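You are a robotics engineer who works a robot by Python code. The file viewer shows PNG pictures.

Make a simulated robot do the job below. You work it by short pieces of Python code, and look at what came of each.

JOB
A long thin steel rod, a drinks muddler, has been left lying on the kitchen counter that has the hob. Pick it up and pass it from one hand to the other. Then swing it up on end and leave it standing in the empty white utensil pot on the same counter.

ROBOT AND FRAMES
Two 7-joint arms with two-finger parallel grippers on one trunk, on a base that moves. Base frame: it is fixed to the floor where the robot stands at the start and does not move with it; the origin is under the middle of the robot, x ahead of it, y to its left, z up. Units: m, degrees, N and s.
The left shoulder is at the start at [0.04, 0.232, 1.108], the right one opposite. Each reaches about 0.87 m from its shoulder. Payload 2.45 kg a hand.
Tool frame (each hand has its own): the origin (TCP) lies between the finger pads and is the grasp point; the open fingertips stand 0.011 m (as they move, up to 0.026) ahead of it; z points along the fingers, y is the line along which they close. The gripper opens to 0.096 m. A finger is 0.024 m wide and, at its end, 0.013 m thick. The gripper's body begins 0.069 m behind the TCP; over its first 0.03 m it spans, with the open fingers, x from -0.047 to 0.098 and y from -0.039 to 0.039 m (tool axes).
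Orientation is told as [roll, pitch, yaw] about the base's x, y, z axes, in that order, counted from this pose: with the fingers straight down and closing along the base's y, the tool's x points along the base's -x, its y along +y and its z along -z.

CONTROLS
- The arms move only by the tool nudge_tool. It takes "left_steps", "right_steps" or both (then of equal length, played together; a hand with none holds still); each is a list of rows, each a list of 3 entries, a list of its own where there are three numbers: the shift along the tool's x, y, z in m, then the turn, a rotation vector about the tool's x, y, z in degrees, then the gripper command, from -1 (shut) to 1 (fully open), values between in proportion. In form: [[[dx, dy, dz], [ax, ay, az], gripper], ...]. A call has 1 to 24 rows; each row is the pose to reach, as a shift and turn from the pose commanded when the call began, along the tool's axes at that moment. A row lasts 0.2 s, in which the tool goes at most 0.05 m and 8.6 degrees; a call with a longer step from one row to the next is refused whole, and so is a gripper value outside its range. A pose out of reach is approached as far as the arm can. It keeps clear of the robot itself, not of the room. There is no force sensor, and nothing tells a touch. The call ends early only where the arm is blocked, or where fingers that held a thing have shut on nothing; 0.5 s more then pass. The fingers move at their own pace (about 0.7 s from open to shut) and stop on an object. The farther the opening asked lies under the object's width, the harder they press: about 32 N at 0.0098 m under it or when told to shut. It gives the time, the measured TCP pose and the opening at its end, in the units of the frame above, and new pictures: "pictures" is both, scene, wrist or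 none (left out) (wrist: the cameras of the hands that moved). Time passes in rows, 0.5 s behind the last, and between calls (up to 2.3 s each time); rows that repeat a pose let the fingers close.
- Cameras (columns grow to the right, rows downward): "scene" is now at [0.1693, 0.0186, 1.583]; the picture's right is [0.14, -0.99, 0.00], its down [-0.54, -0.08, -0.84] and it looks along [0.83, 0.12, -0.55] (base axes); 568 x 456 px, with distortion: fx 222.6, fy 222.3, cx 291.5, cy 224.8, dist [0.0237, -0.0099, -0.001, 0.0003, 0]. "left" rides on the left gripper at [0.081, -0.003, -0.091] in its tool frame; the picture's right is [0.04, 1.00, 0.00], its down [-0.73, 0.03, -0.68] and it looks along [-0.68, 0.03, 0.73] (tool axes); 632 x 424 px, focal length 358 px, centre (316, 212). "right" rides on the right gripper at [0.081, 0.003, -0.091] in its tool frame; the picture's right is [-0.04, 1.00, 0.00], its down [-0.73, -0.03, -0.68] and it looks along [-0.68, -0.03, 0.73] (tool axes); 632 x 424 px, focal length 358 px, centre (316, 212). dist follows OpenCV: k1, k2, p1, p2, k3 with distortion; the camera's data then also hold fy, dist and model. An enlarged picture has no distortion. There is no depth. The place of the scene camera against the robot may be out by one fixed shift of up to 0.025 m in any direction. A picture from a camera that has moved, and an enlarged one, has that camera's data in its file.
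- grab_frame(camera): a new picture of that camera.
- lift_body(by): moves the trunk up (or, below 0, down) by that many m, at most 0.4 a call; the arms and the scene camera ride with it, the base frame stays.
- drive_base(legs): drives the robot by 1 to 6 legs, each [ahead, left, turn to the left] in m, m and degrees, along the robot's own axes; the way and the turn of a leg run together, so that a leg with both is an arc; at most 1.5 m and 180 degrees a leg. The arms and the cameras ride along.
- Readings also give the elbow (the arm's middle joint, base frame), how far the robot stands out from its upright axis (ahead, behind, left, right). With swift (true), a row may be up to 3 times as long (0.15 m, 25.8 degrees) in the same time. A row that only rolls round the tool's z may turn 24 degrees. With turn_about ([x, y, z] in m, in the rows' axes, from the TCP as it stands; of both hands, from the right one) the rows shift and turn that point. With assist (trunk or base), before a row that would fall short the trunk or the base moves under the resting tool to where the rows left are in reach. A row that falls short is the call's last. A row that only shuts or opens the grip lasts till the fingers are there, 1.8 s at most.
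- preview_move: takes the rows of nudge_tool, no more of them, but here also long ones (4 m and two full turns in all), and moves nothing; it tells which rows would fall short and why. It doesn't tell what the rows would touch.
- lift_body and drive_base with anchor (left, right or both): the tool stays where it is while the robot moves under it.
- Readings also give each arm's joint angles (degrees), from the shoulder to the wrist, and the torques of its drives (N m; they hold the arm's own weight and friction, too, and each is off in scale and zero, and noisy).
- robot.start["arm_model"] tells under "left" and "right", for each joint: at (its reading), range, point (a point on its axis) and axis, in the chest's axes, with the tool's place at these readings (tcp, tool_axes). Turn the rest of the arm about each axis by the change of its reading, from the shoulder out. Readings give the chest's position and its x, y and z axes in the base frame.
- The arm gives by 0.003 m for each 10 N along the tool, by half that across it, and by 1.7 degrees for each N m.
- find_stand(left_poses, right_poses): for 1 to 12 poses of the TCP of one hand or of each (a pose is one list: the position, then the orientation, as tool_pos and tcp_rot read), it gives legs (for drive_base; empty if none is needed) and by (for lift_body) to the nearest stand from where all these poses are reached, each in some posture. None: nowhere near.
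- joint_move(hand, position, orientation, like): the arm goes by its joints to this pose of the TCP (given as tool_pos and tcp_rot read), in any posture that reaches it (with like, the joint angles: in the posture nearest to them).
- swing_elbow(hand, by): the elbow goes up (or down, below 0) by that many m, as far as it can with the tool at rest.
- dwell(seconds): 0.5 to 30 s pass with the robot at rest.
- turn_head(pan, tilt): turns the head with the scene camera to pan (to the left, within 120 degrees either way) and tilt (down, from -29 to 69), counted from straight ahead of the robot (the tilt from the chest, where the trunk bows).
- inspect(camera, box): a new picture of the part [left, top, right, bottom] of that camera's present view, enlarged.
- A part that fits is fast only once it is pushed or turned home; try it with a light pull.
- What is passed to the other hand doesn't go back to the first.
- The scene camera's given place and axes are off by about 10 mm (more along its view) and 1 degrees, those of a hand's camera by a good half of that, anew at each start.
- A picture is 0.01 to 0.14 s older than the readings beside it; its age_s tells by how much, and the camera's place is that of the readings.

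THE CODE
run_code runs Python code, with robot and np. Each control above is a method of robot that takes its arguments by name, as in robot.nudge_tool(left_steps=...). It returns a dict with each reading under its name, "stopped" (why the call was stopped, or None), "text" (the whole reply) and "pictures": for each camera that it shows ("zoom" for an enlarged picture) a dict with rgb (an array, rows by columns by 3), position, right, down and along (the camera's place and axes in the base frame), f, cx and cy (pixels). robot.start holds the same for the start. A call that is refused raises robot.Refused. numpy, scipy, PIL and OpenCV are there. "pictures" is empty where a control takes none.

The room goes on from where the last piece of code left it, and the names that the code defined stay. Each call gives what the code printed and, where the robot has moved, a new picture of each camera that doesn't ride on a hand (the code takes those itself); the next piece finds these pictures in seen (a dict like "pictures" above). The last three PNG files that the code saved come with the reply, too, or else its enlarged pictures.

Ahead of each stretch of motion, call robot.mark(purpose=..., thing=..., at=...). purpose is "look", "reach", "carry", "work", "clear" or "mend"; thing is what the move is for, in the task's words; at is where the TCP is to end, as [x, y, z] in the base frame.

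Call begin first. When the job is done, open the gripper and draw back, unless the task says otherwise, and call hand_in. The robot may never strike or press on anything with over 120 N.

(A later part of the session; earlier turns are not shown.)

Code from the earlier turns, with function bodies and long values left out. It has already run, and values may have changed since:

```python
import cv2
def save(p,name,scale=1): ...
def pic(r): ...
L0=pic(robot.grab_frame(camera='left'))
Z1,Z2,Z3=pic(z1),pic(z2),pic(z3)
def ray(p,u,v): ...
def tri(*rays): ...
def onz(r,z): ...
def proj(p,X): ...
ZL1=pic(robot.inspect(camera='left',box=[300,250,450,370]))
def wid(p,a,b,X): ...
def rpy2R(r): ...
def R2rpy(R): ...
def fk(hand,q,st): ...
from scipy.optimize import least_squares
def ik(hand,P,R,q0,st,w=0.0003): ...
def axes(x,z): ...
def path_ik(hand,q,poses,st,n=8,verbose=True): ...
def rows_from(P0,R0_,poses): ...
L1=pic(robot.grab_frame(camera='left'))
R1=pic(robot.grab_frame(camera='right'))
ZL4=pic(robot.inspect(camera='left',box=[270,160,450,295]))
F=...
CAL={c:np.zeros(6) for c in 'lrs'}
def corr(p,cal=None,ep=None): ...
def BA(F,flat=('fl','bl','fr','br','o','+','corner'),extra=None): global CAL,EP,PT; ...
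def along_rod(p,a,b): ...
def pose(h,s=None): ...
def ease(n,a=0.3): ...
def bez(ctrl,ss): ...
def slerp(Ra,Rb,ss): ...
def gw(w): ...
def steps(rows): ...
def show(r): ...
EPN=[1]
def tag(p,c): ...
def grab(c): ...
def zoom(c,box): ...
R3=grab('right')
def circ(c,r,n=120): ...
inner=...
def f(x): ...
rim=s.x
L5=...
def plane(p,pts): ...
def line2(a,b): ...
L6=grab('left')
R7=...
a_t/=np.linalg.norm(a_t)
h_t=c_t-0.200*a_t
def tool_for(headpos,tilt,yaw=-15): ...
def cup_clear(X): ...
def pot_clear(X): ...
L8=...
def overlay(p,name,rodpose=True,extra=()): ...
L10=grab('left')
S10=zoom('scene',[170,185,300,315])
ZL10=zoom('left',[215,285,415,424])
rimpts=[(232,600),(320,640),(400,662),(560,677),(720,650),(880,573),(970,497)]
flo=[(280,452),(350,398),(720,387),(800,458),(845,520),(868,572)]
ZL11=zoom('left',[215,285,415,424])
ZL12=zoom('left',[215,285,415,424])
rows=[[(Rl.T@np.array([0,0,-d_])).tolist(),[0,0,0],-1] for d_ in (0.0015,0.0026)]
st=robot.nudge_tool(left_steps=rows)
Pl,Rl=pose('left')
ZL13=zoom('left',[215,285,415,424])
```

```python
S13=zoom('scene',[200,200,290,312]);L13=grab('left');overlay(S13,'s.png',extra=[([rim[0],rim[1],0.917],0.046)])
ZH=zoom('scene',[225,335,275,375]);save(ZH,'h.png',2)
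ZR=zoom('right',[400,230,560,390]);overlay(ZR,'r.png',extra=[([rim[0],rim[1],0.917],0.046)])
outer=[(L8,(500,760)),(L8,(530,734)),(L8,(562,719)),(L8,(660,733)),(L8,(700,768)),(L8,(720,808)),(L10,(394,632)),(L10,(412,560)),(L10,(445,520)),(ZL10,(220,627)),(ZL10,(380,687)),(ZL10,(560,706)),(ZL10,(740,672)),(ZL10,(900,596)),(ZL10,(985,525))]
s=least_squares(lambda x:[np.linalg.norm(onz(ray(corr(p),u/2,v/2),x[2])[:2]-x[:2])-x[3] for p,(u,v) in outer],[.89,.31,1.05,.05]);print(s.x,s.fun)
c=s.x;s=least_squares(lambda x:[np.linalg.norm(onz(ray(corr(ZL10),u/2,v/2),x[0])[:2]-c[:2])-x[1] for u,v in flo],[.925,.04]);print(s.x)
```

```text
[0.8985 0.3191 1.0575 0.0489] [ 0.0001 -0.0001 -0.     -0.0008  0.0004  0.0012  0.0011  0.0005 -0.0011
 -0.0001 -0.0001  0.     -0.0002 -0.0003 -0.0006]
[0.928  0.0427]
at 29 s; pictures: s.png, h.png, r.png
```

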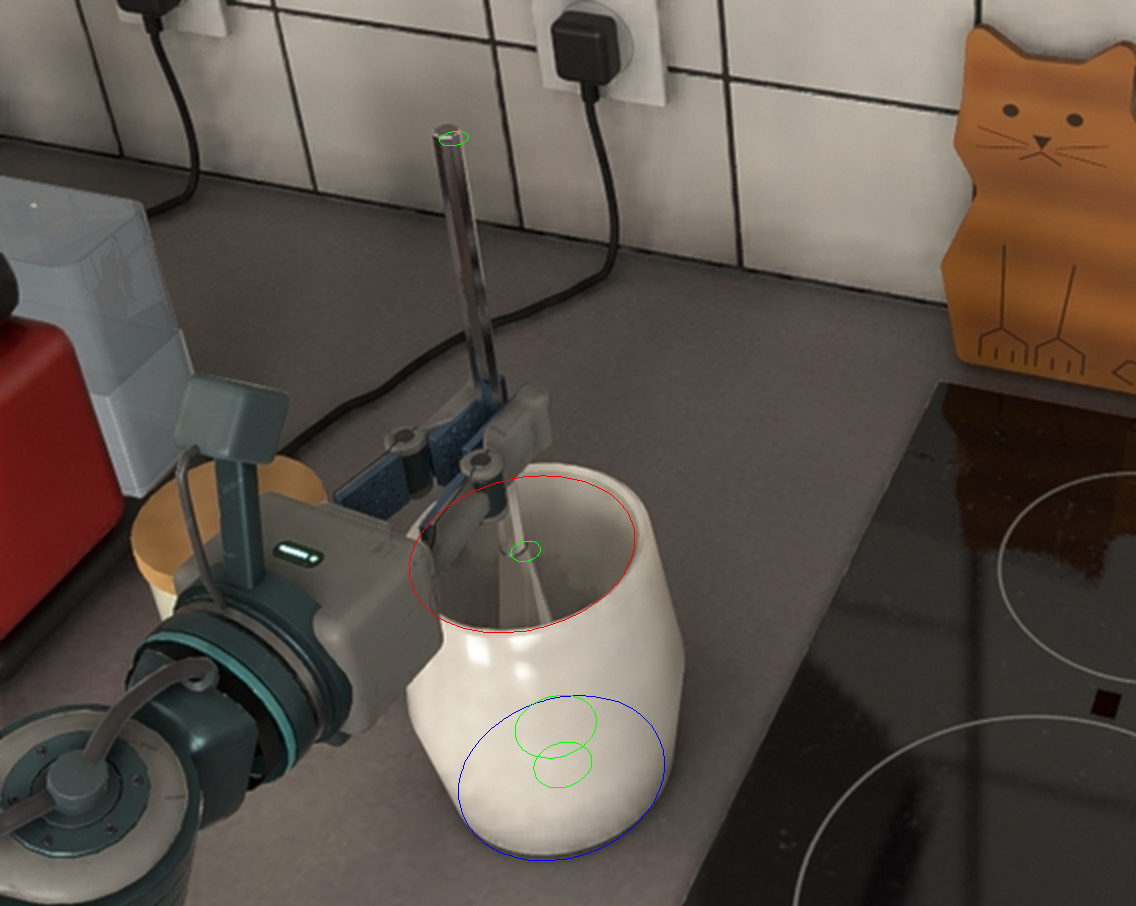

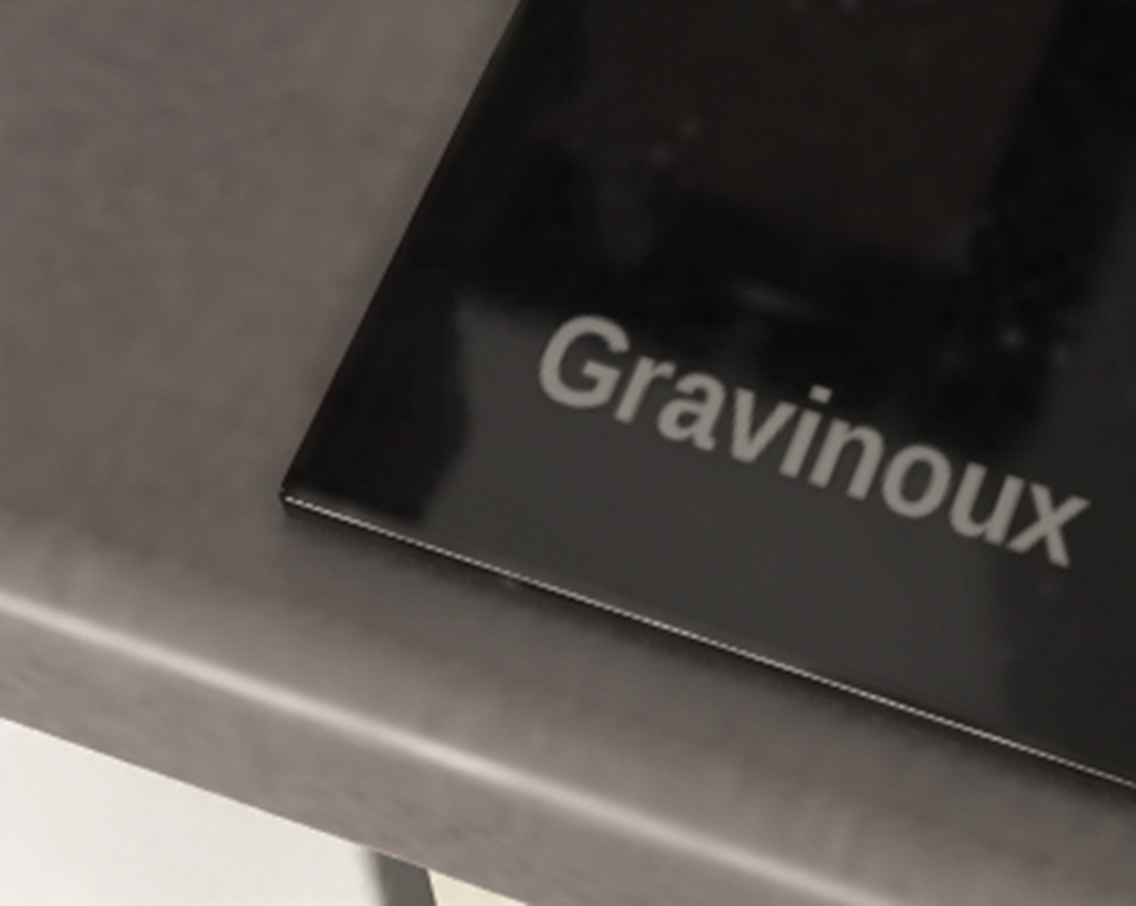

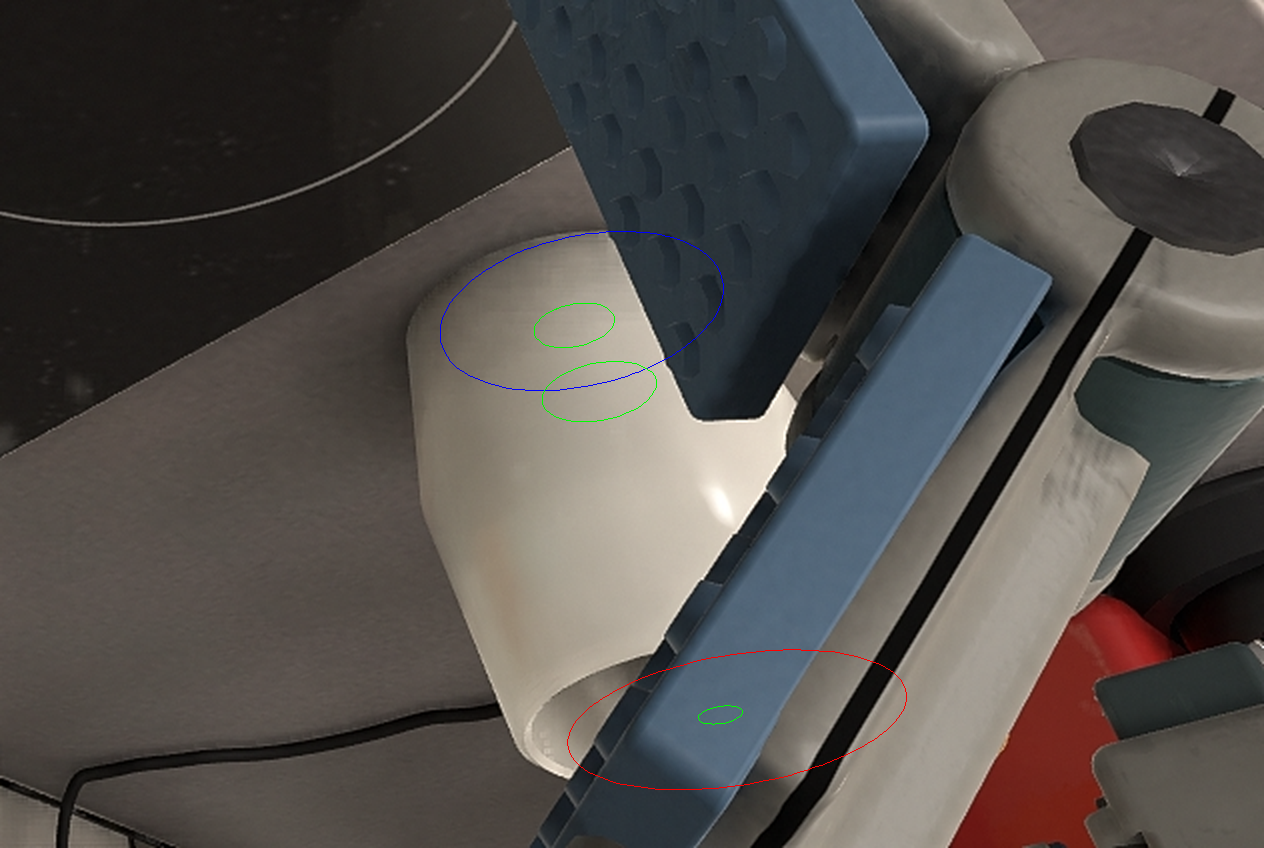

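```python
rows=[[(Rl.T@np.array([0,0,-d_])).tolist(),[0,0,0],-1] for d_ in (0.002,0.0036)]
st=robot.nudge_tool(left_steps=rows);show(st);EPN[0]+=1
Pl,Rl=pose('left');print('head',Pl+Rl@h_t,'axis',Rl@a_t)
ZL14=zoom('left',[215,285,415,424]);save(ZL14,'lz.png',2)
```

```text
stopped None
clock 29.7
left_tool_pos [0.885, 0.3174, 1.1158]
left_tcp_rot [-32.7, 89.3, 132.5]
left_gripper_width 0.0091
left_joint angles [123.0, 61.9, -122.3, 110.0, -9.8, -30.5, -68.3]
left_joint torques [15.03, -3.61, 9.49, -0.64, -0.62, -0.51, 0.02]
left_elbow [0.4334, 0.5634, 1.1772]
right_tool_pos [0.6582, -0.168, 1.1996]
right_tcp_rot [-0.2, -0.2, 34.9]
right_gripper_width 0.096
right_joint angles [133.8, 42.4, -90.6, 94.7, -58.7, 111.5, -156.8]
right_joint torques [16.89, -2.91, 6.24, -1.91, 0.02, 0.06, -0.16]
right_elbow [0.4798, -0.4004, 1.2761]
chest position [0.2477, 0.0408, 1.1084]
head [0.8946 0.3155 0.9157] axis [-0.0044 -0.002   1.    ]
at 30 s; pictures: scene, lz.png
```

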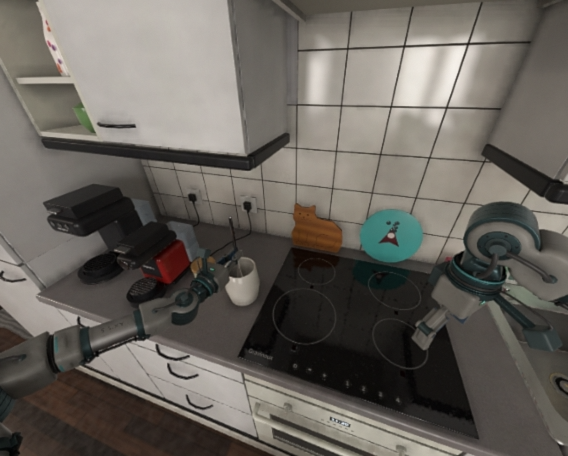

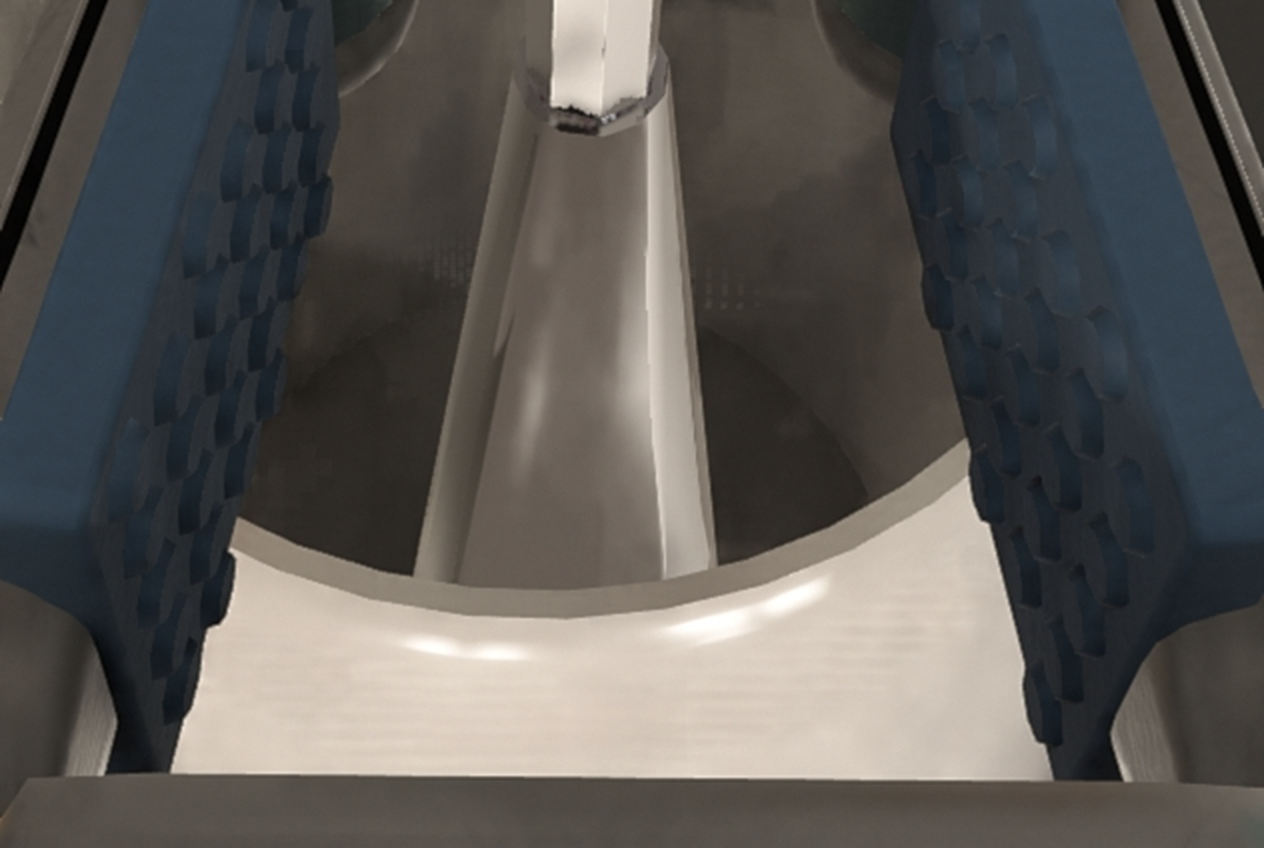

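```python
def z_from_xy(p,u,v,k):
    o,d=ray(corr(p),u,v);t=((PT[k]-o)[:2]@d[:2])/(d[:2]@d[:2]);return o+t*d-PT[k]
for p,u,v,k in ((L5,296,162,'br'),(L5,258,466,'fr'),(L6,274,218,'br'),(L6,232,564,'fr'),(L8,931,735,'bl'),(L10,1028,540,'bl'),(L10,730,59,'eye2'),(L10,787,59,'eye1'),(L8,1109,372,'dot'),(R7,545,65,'fr'),(R7,357,315,'br'),(R7,672,532,'bl'),(R3,225,708,'br'),(R3,1020,725,'bl')):
    print(p['cam'],p['ep'],k,z_from_xy(p,u/2,v/2,k))
L14=grab('left');save(L14,'l.png',2)
S14=zoom('scene',[200,200,290,312]);overlay(S14,'s.png',extra=[([rim[0],rim[1],0.917],0.046)])
```

```text
l 5 br [ 0.0049  0.0016 -0.0067]
l 5 fr [ 0.0036 -0.0003 -0.0075]
l 6 br [ 0.0025  0.0006 -0.0044]
l 6 fr [ 0.0008 -0.0002 -0.0045]
l 8 bl [ 0.0004  0.0003 -0.0009]
l 9 bl [ 0.0014  0.0008 -0.0027]
l 9 eye2 [ 0.0009  0.0021 -0.0028]
l 9 eye1 [ 0.0013  0.0026 -0.003 ]
l 8 dot [ 0.0021  0.0015 -0.0029]
r 7 fr [ 0.0006 -0.0028 -0.0009]
r 7 br [-0.     -0.0027  0.0003]
r 7 bl [ 0.0014 -0.0018 -0.0017]
r 3 br [-0.0001 -0.0001  0.001 ]
r 3 bl [ 0.0002 -0.0007  0.0008]
at 30 s; pictures: l.png, s.png
```

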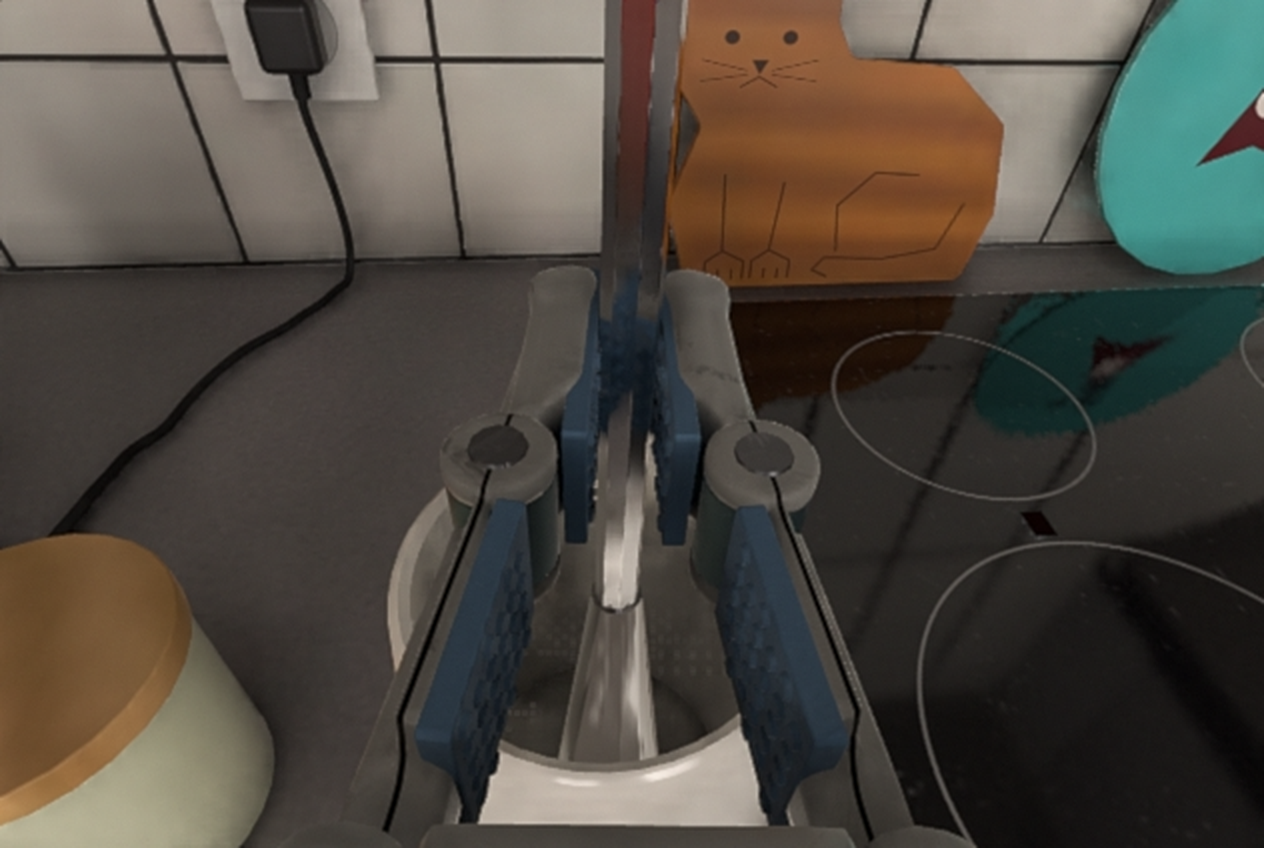

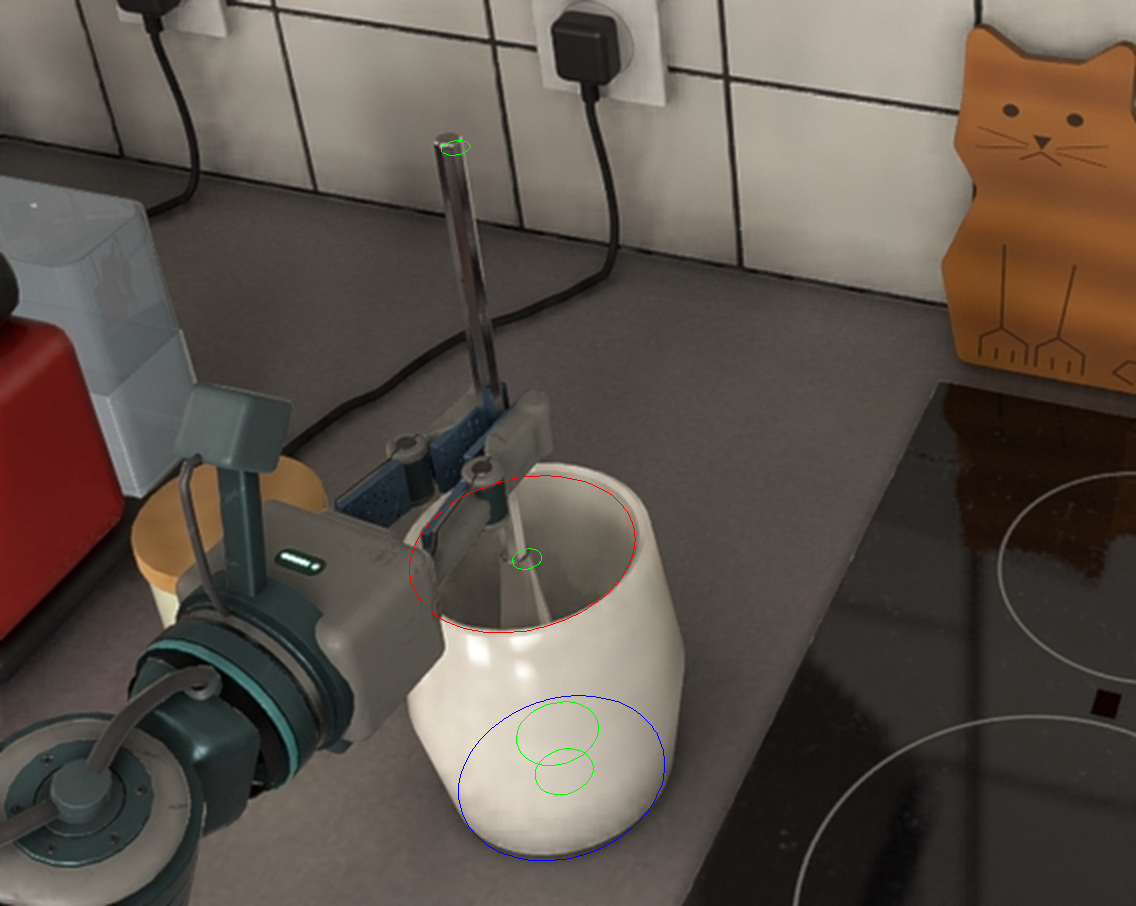

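```python
rows=[[(Rl.T@np.array([0,0,-d_])).tolist(),[0,0,0],-1] for d_ in (0.002,0.0036)]
st=robot.nudge_tool(left_steps=rows);show(st);EPN[0]+=1
Pl,Rl=pose('left');print('head',Pl+Rl@h_t,'axis',Rl@a_t)
ZL15=zoom('left',[215,285,415,424]);save(ZL15,'lz.png',2)
```

```text
stopped None
clock 30.4
left_tool_pos [0.8827, 0.32, 1.1121]
left_tcp_rot [-34.7, 89.3, 130.6]
left_gripper_width 0.0091
left_joint angles [122.3, 62.1, -122.1, 110.0, -10.6, -30.6, -68.0]
left_joint torques [14.33, -3.44, 10.0, -0.8, -0.68, -0.47, 0.08]
left_elbow [0.4359, 0.5625, 1.1775]
right_tool_pos [0.6582, -0.1679, 1.1997]
right_tcp_rot [-0.2, -0.2, 34.9]
right_gripper_width 0.096
right_joint angles [133.8, 42.4, -90.6, 94.7, -58.7, 111.5, -156.8]
right_joint torques [16.83, -3.43, 6.73, -2.2, 0.07, 0.06, -0.08]
right_elbow [0.4798, -0.4004, 1.2761]
chest position [0.2477, 0.0409, 1.1084]
head [0.8923 0.3182 0.912 ] axis [-0.0047 -0.0022  1.    ]
at 30 s; pictures: scene, lz.png
```

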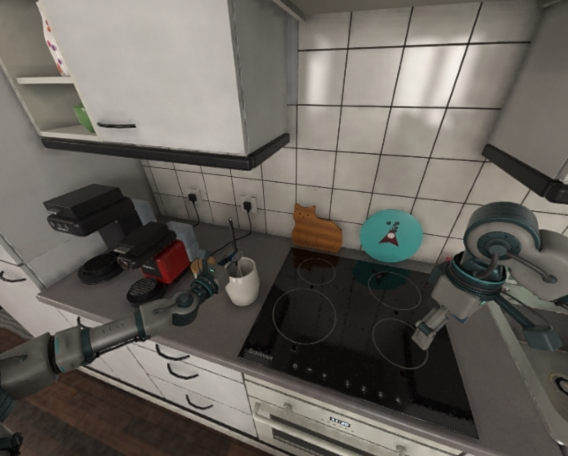

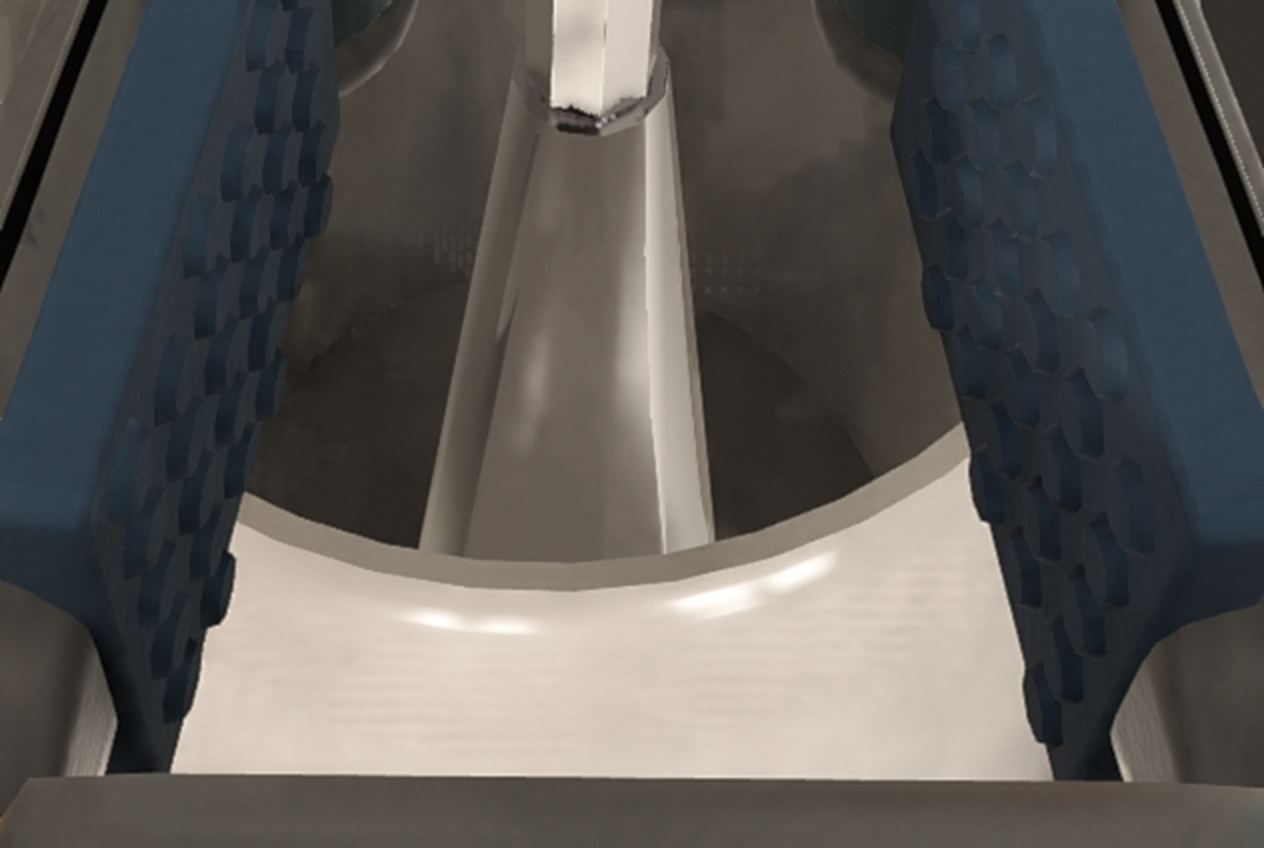

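```python
F2={k:list(v) for k,v in F.items() if k not in('rim',)}
def add(k,*obs): F2.setdefault(k,[]).extend([(p,u/2,v/2) for p,u,v in obs])
add('t1',(S10,785,335),(L10,464,270),(L1,676,655),(L0,692,740),(R7,688,742))
add('t2',(S10,597,301),(L10,249,275),(L8,303,493),(L1,803,667),(L0,801,748))
add('t3',(S10,420,270),(L10,20,283),(L8,118,503),(L1,928,680),(L0,906,757))
add('cb',(S10,960,435),(L1,546,602),(R7,635,679),(R1,860,633))
add('bl',(L8,931,735),(L10,1028,540),(R7,672,532),(S10,1101,711))
add('eye2',(L10,730,59),(S10,1018,199));add('eye1',(L10,787,59),(S10,1073,208))
add('dot',(L8,1109,372));add('fr',(R7,545,65));add('br',(R7,357,315));add('+',(R7,899,223));add('corner',(R7,1128,411))
keys=list(F2);X0=np.array([tri(*[ray(corr(a[0]),*a[1:]) for a in F2[k]])[0] for k in keys])
ZR['ep']=R7['ep']
rim_in=[(ZL4,u) for u in [(196,322),(320,239),(424,305),(303,385),(230,268),(400,265)]]+[(ZL1,u) for u in inner['ZL1'][1]]+[(Z3,u) for u in inner['Z3'][1]]+[(ZL10,(u/2,v/2)) for u,v in rimpts]+[(S10,(u/2,v/2)) for u,v in[(696,568),(620,511),(580,647)]]+[(ZR,((531+7)/2,735/2)),(ZR,((600+7)/2,670/2))]
flo_=[(ZL10,(u/2,v/2)) for u,v in flo]
eps=sorted({(a[0]['cam'],a[0]['ep']) for k in keys for a in F2[k]})
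flat=('fl','bl','fr','br','o','+','corner','cb')
def un(x):
    cal={c:x[6*i:6*i+6] for i,c in enumerate('lrs')};ep={e:x[18+6*i:24+6*i] for i,e in enumerate(eps)}
    return cal,ep,x[18+6*len(eps):-6].reshape(-1,3),x[-6:]
def f(x):
    cal,ep,X,pot=un(x);res=[];cache={}
    def C(p):
        if id(p) not in cache: cache[id(p)]=corr(p,cal,ep)
        return cache[id(p)]
    for k,Xk in zip(keys,X):
        for p,u,v in F2[k]:
            s=max(0.5,p['f']/1000)*(3 if k in('head','neck','tip') else 1)
            res+=list((proj(C(p),Xk)-[u,v])/s)
    for c in 'lr': res+=list(cal[c]/np.r_[[.004]*3,[.007]*3])
    res+=list(cal['s']/np.r_[[.015]*3,[.012]*3])
    for e in eps: res+=list(ep[e]/np.r_[[.002]*3,[.0025]*3])
    for fl in (flat,('t1','t2','t3')):
        zs=np.array([X[keys.index(k)][2] for k in fl]);res+=list((zs-zs.mean())/.0005)
    res+=[(np.linalg.norm(onz(ray(C(p),*u),pot[2])[:2]-pot[:2])-pot[3])/.0006 for p,u in rim_in]
    res+=[(np.linalg.norm(onz(ray(C(p),*u),pot[4])[:2]-pot[:2])-pot[5])/.0006 for p,u in flo_]
    return np.array(res)
s=least_squares(f,np.r_[CAL['l'],CAL['r'],CAL['s'],np.zeros(6*len(eps)),X0.ravel(),[.898,.318,1.05,.046,.915,.044]],loss='soft_l1',x_scale=0.005,max_nfev=40)
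cal2,ep2,X2,pot=un(s.x);print(np.sqrt(np.mean(s.fun**2)),pot)
for k,x in zip(keys,X2): print(k,x)
print(cal2['l'],ep2[('l',L10['ep'])])
print('left cam shift',corr(L10,cal2,ep2)['position']-corr(L10)['position'])
```

```text
0.683862124325077 [0.8998 0.3177 1.0494 0.0466 0.9219 0.044 ]
fl [0.7315 0.1099 0.9179]
bl [0.9662 0.0737 0.9184]
fr [ 0.706  -0.1853  0.918 ]
br [ 0.897  -0.2141  0.9182]
o [0.6823 0.0995 0.9185]
+ [0.6705 0.0202 0.9185]
corner [0.6825 0.2637 0.9178]
tip [ 0.9861 -0.074   0.9252]
neck [ 0.7917 -0.046   0.9322]
head [ 0.6594 -0.0271  0.9385]
eye1 [1.2425 0.1174 1.0729]
eye2 [1.248  0.1538 1.0729]
dot [ 1.1834 -0.2328  1.0364]
t1 [1.2966 0.3323 0.915 ]
t2 [1.3213 0.4877 0.9149]
t3 [1.3431 0.6428 0.915 ]
cb [1.192  0.1861 0.9181]
[0.0012 0.001  0.0005 0.0061 0.0054 0.0007] [ 0.0005 -0.0004 -0.0002  0.0005  0.0003 -0.0013]
left cam shift [-0.0015 -0.0009 -0.0009]
at 30 s; pictures: none, as the robot has not moved
```

```python
S15=zoom('scene',[200,200,290,312]);save(S15,'s.png',2)
for p,tip,neck in ((S14,(448,139),(519,556)),(S10,(531,200),(592,565))):
    p2=dict(p);p2['ep']=S10['ep'];q=corr(p2,cal2,ep2)
    for xy in ([0.892,0.315],[0.895,0.318]):
        print([tri(ray(q,u/2,v/2),(np.array([*xy,1.]),np.array([0,0,1.]))) for u,v in (tip,neck)])
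print(np.linalg.norm(X2[keys.index('tip')]-X2[keys.index('head')]),np.linalg.norm(X2[keys.index('neck')]-X2[keys.index('head')]))
for a,b in ((ZL10,ZL11),(ZL11,ZL12),(ZL12,ZL13),(ZL13,ZL14),(ZL14,ZL15)):
    g=lambda p:cv2.cvtColor(p['rgb'],cv2.COLOR_RGB2GRAY).astype(np.float32)[20:90,245:345]
    w=np.eye(2,3,dtype=np.float32);_,w=cv2.findTransformECC(g(a),g(b),w,cv2.MOTION_TRANSLATION);print('neck shift px',w[:,2])
```

```text
[(array([0.892 , 0.315 , 1.2529]), [0.0, 0.0]), (array([0.8916, 0.3159, 1.0524]), [0.001, 0.001])]
[(array([0.8953, 0.3174, 1.2506]), [0.0007, 0.0007]), (array([0.8949, 0.3183, 1.0487]), [0.0003, 0.0003])]
[(array([0.8922, 0.3146, 1.2641]), [0.0004, 0.0004]), (array([0.8917, 0.3156, 1.0643]), [0.0007, 0.0007])]
[(array([0.8955, 0.317 , 1.2619]), [0.0011, 0.0011]), (array([0.895 , 0.318 , 1.0607]), [0.0, 0.0])]
0.3302768227215463 0.1337128397777862
neck shift px [0.0652 0.0368]
neck shift px [-0.191   0.0131]
neck shift px [0.0728 0.0587]
neck shift px [-0.0211  0.0141]
neck shift px [-0.1709 -0.0076]
at 30 s; pictures: s.png
```

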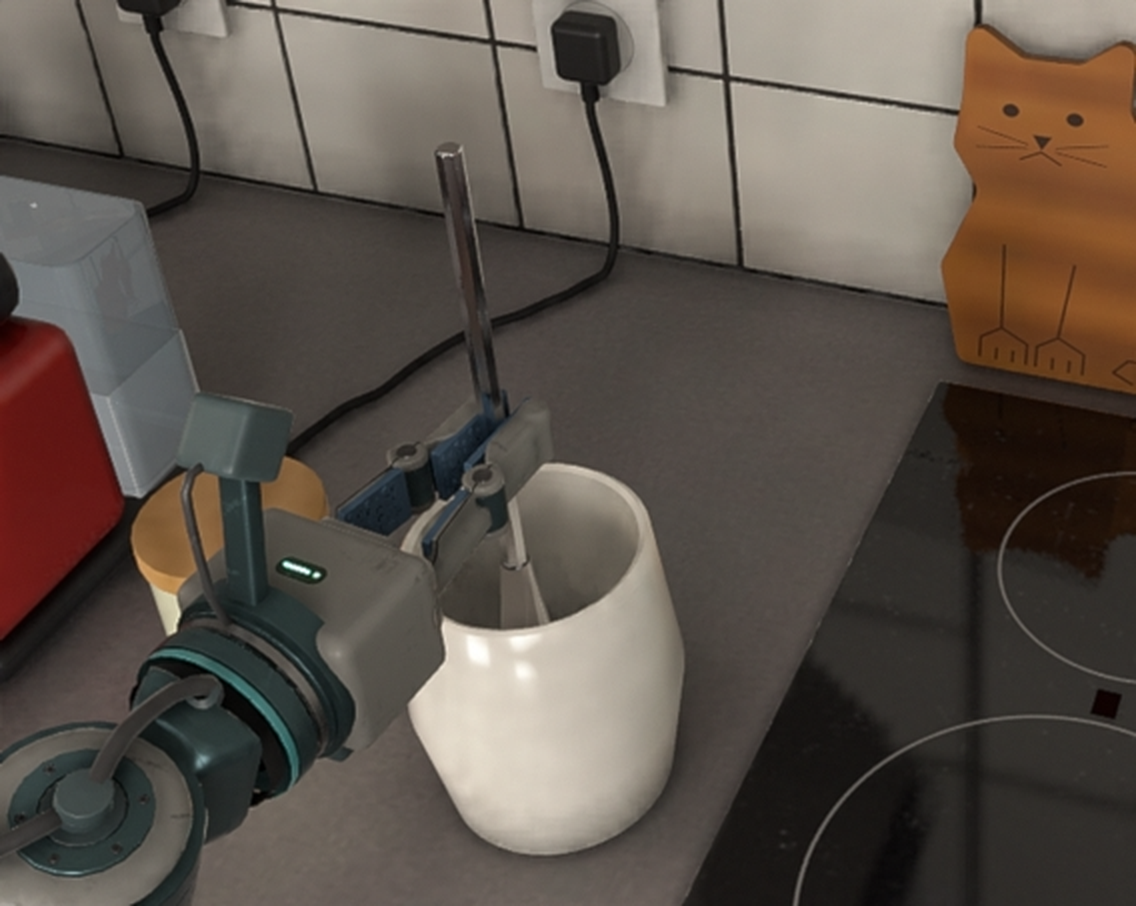

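```python
Pl,Rl=pose('left');Pback=Pl-Rl[:,2]*0.16+[0,0,0.03]
robot.mark(purpose='clear',thing='muddler, standing in the white utensil pot',at=Pback.tolist())
st=robot.nudge_tool(left_steps=[[[0,0,0],[0,0,0],gw(0.05)]]);show(st);EPN[0]+=1
L16=grab('left');save(L16,'l.png',2);S16=zoom('scene',[200,200,290,312]);save(S16,'s.png',2)
```

```text
stopped None
clock 31.4
left_tool_pos [0.883, 0.3198, 1.1124]
left_tcp_rot [-22.7, 89.3, 142.4]
left_gripper_width 0.0499
left_joint angles [122.3, 62.0, -122.1, 109.9, -10.3, -30.6, -68.0]
left_joint torques [14.89, -4.02, 9.22, -0.78, -0.51, -0.47, 0.03]
left_elbow [0.4359, 0.5625, 1.1775]
right_tool_pos [0.6582, -0.1681, 1.1996]
right_tcp_rot [-0.2, -0.2, 34.9]
right_gripper_width 0.096
right_joint angles [133.8, 42.4, -90.6, 94.7, -58.7, 111.5, -156.8]
right_joint torques [16.66, -3.42, 6.66, -2.1, 0.03, 0.02, -0.14]
right_elbow [0.4811, -0.4018, 1.2784]
chest position [0.2476, 0.0407, 1.1084]
at 32 s; pictures: scene, l.png, s.png
```

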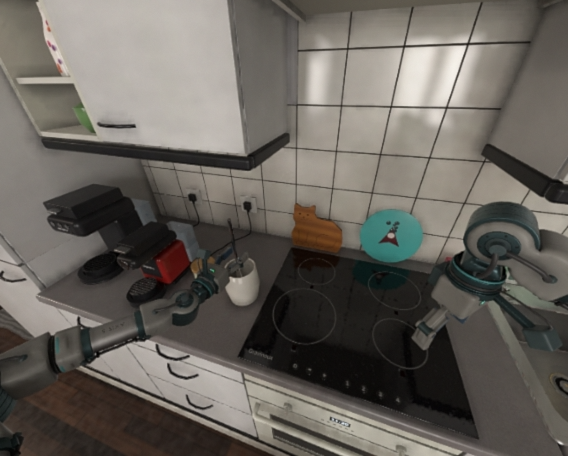

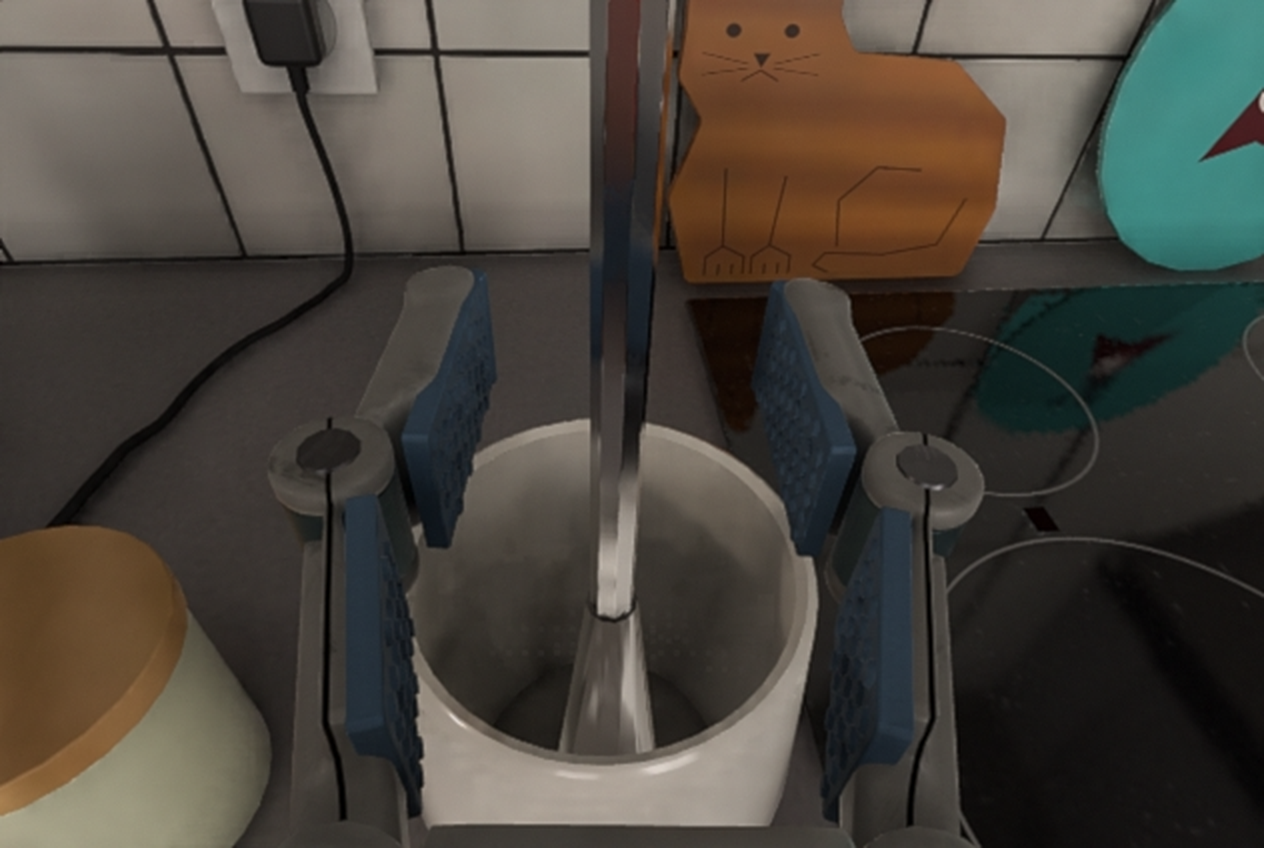

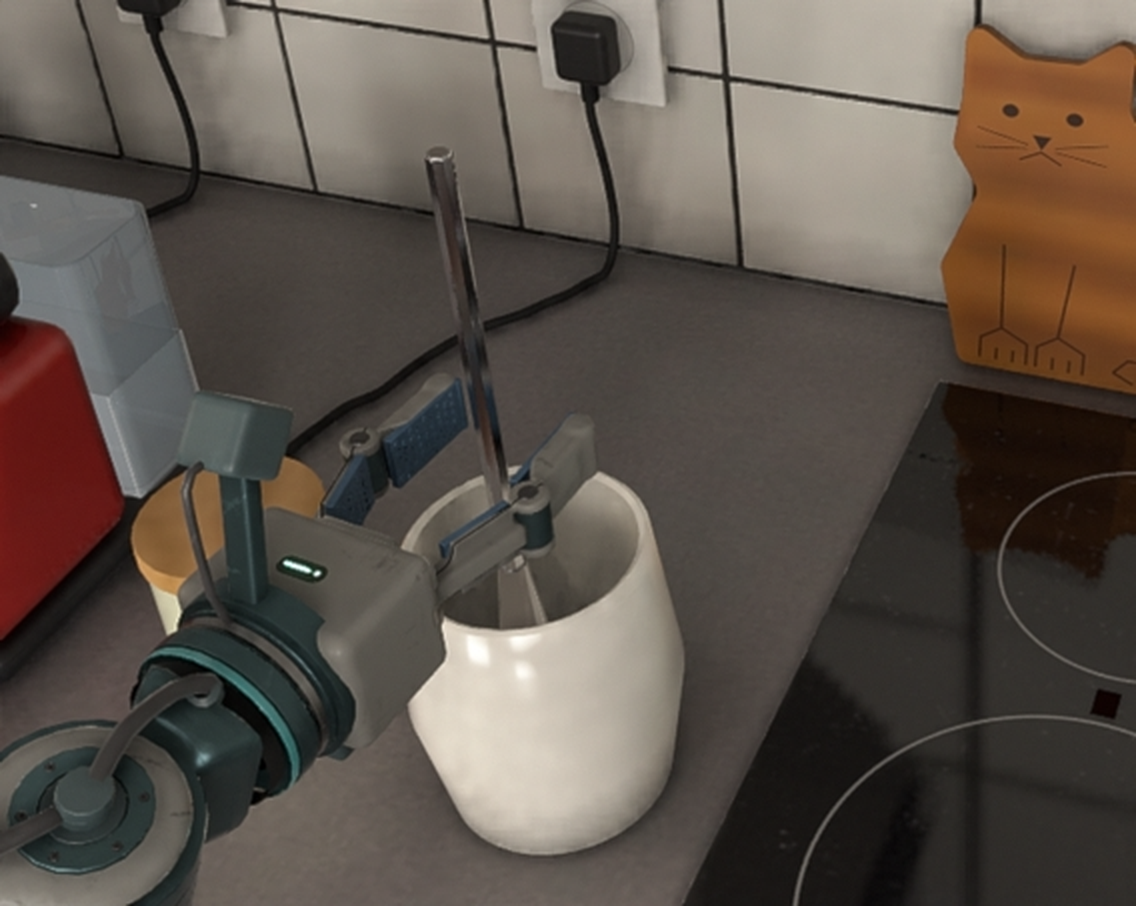

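```python
Pl,Rl=pose('left');ss=ease(6)
rows=rows_from(Pl,Rl,[(Pl+(Pback-Pl)*s,Rl,gw(min(0.096,0.06+0.08*s))) for s in ss]);print(steps(rows))
pv=robot.preview_move(left_steps=rows)['text'];print(pv)
if pv.startswith('every'):
    st=robot.nudge_tool(left_steps=rows);show(st);EPN[0]+=1
    L17=grab('left');save(L17,'l.png',2);S17=zoom('scene',[200,200,290,312]);save(S17,'s.png',2);S18=zoom('scene',[150,190,490,450]);save(S18,'s2.png',2)
```

```text
(np.float64(0.0344), np.float64(0.0))
every row is in reach
stopped None
clock 33.9
left_tool_pos [0.7313, 0.357, 1.1437]
left_tcp_rot [-10.4, 89.1, 154.7]
left_gripper_width 0.096
left_joint angles [136.3, 91.0, -121.7, 136.7, 18.0, -32.3, -103.9]
left_joint torques [6.62, -8.07, 7.98, -0.27, -0.67, 0.44, 0.1]
left_elbow [0.2872, 0.6177, 1.11]
right_tool_pos [0.658, -0.1676, 1.1998]
right_tcp_rot [-0.2, -0.2, 34.9]
right_gripper_width 0.096
right_joint angles [133.6, 42.3, -90.7, 94.6, -58.8, 111.4, -156.9]
right_joint torques [16.58, -3.78, 6.21, -2.16, -0.03, -0.01, -0.16]
right_elbow [0.4811, -0.4018, 1.2784]
chest position [0.2454, 0.0417, 1.1092]
at 34 s; pictures: scene, l.png, s.png, s2.png
```

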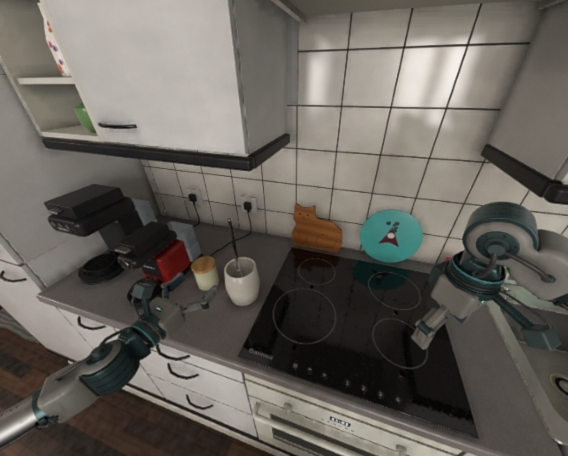

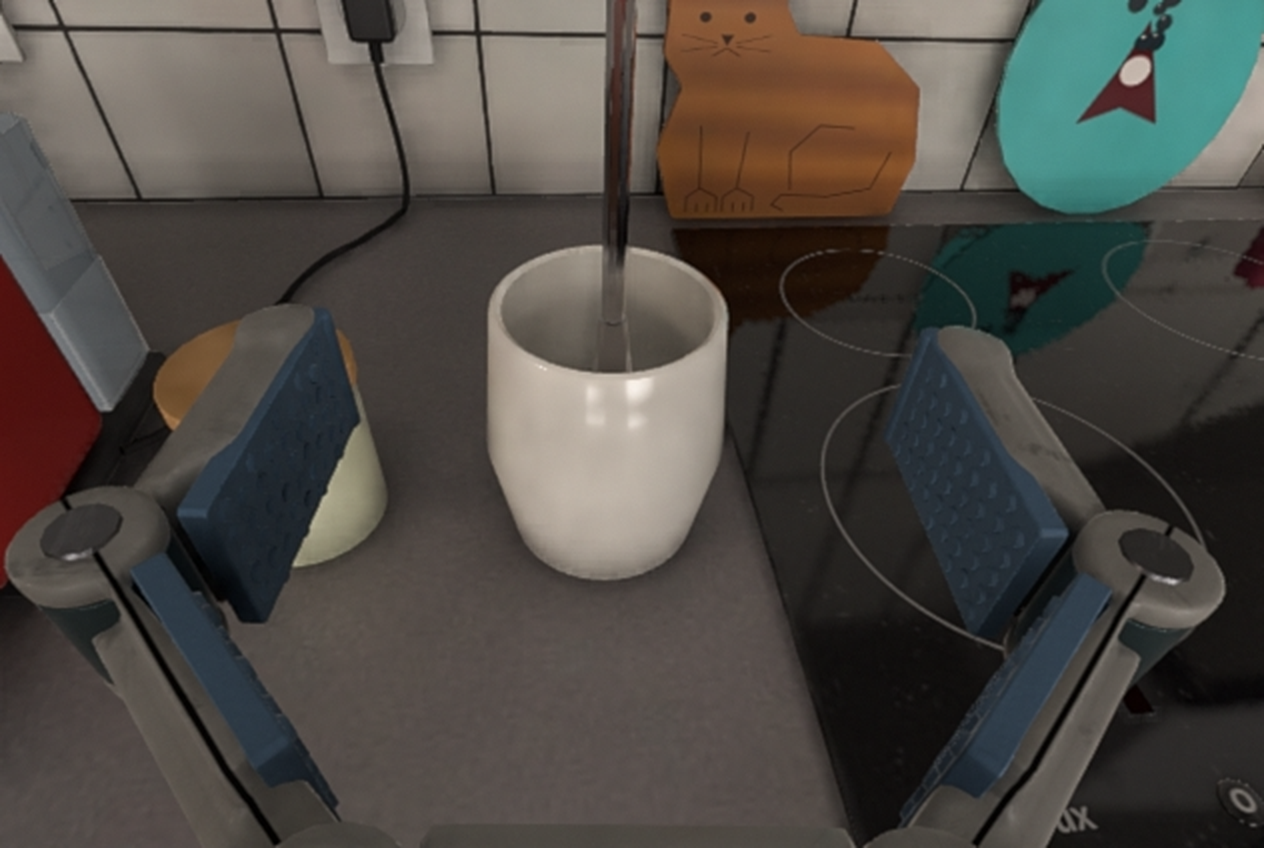

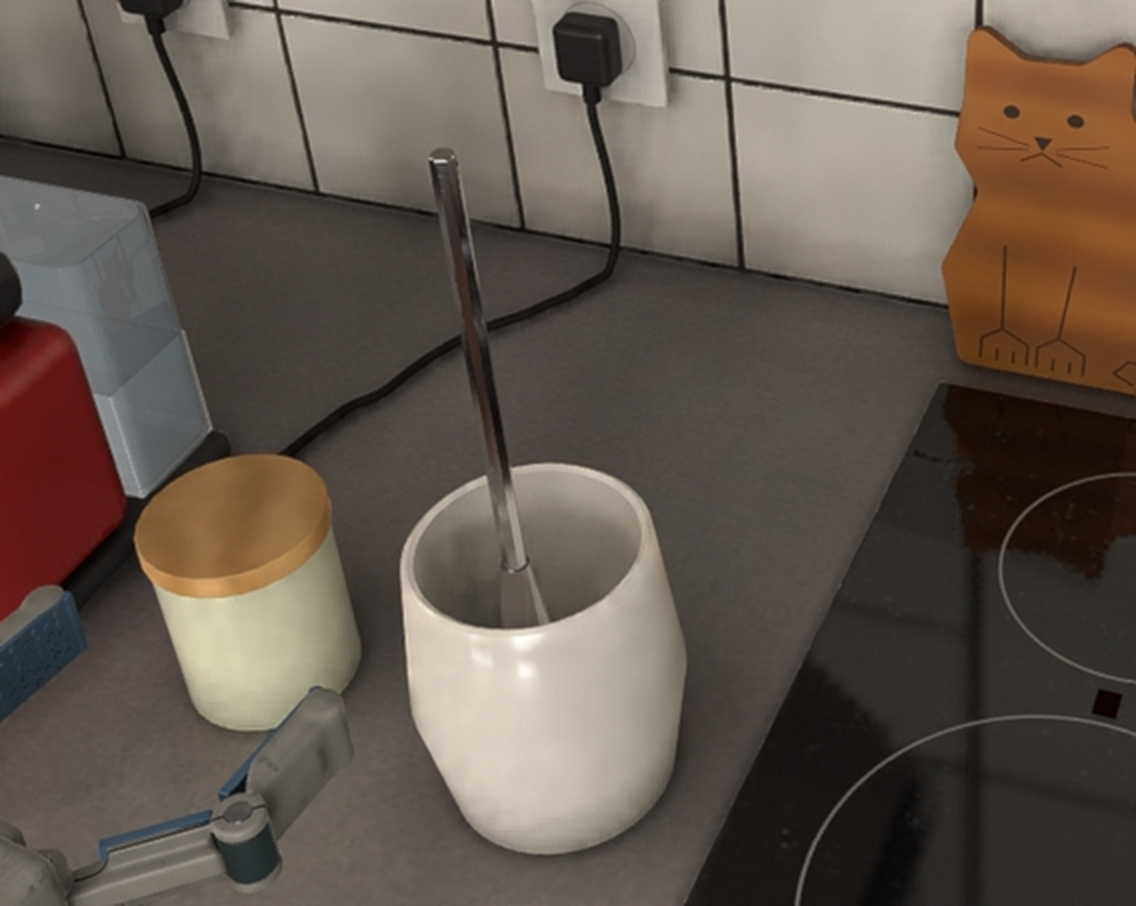

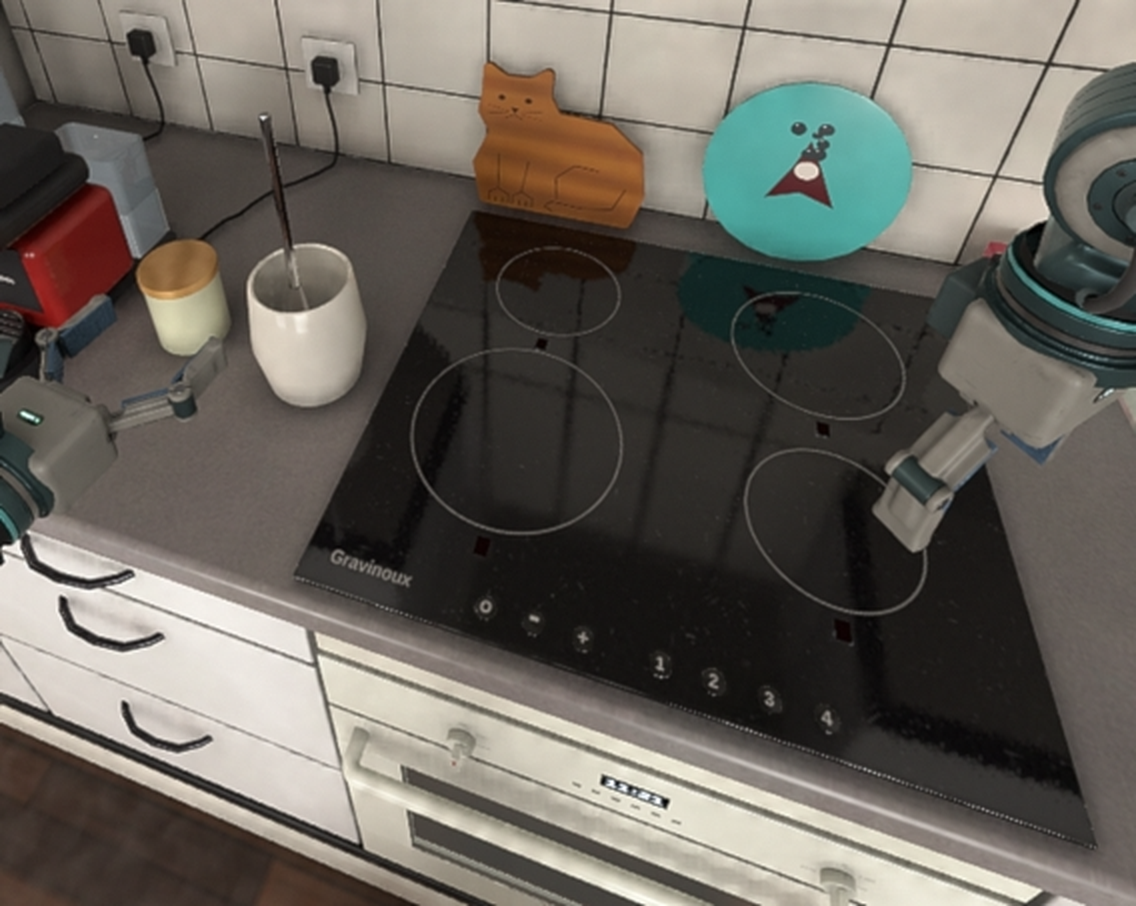

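Request:
hand_in()

```text
Handed in.
```

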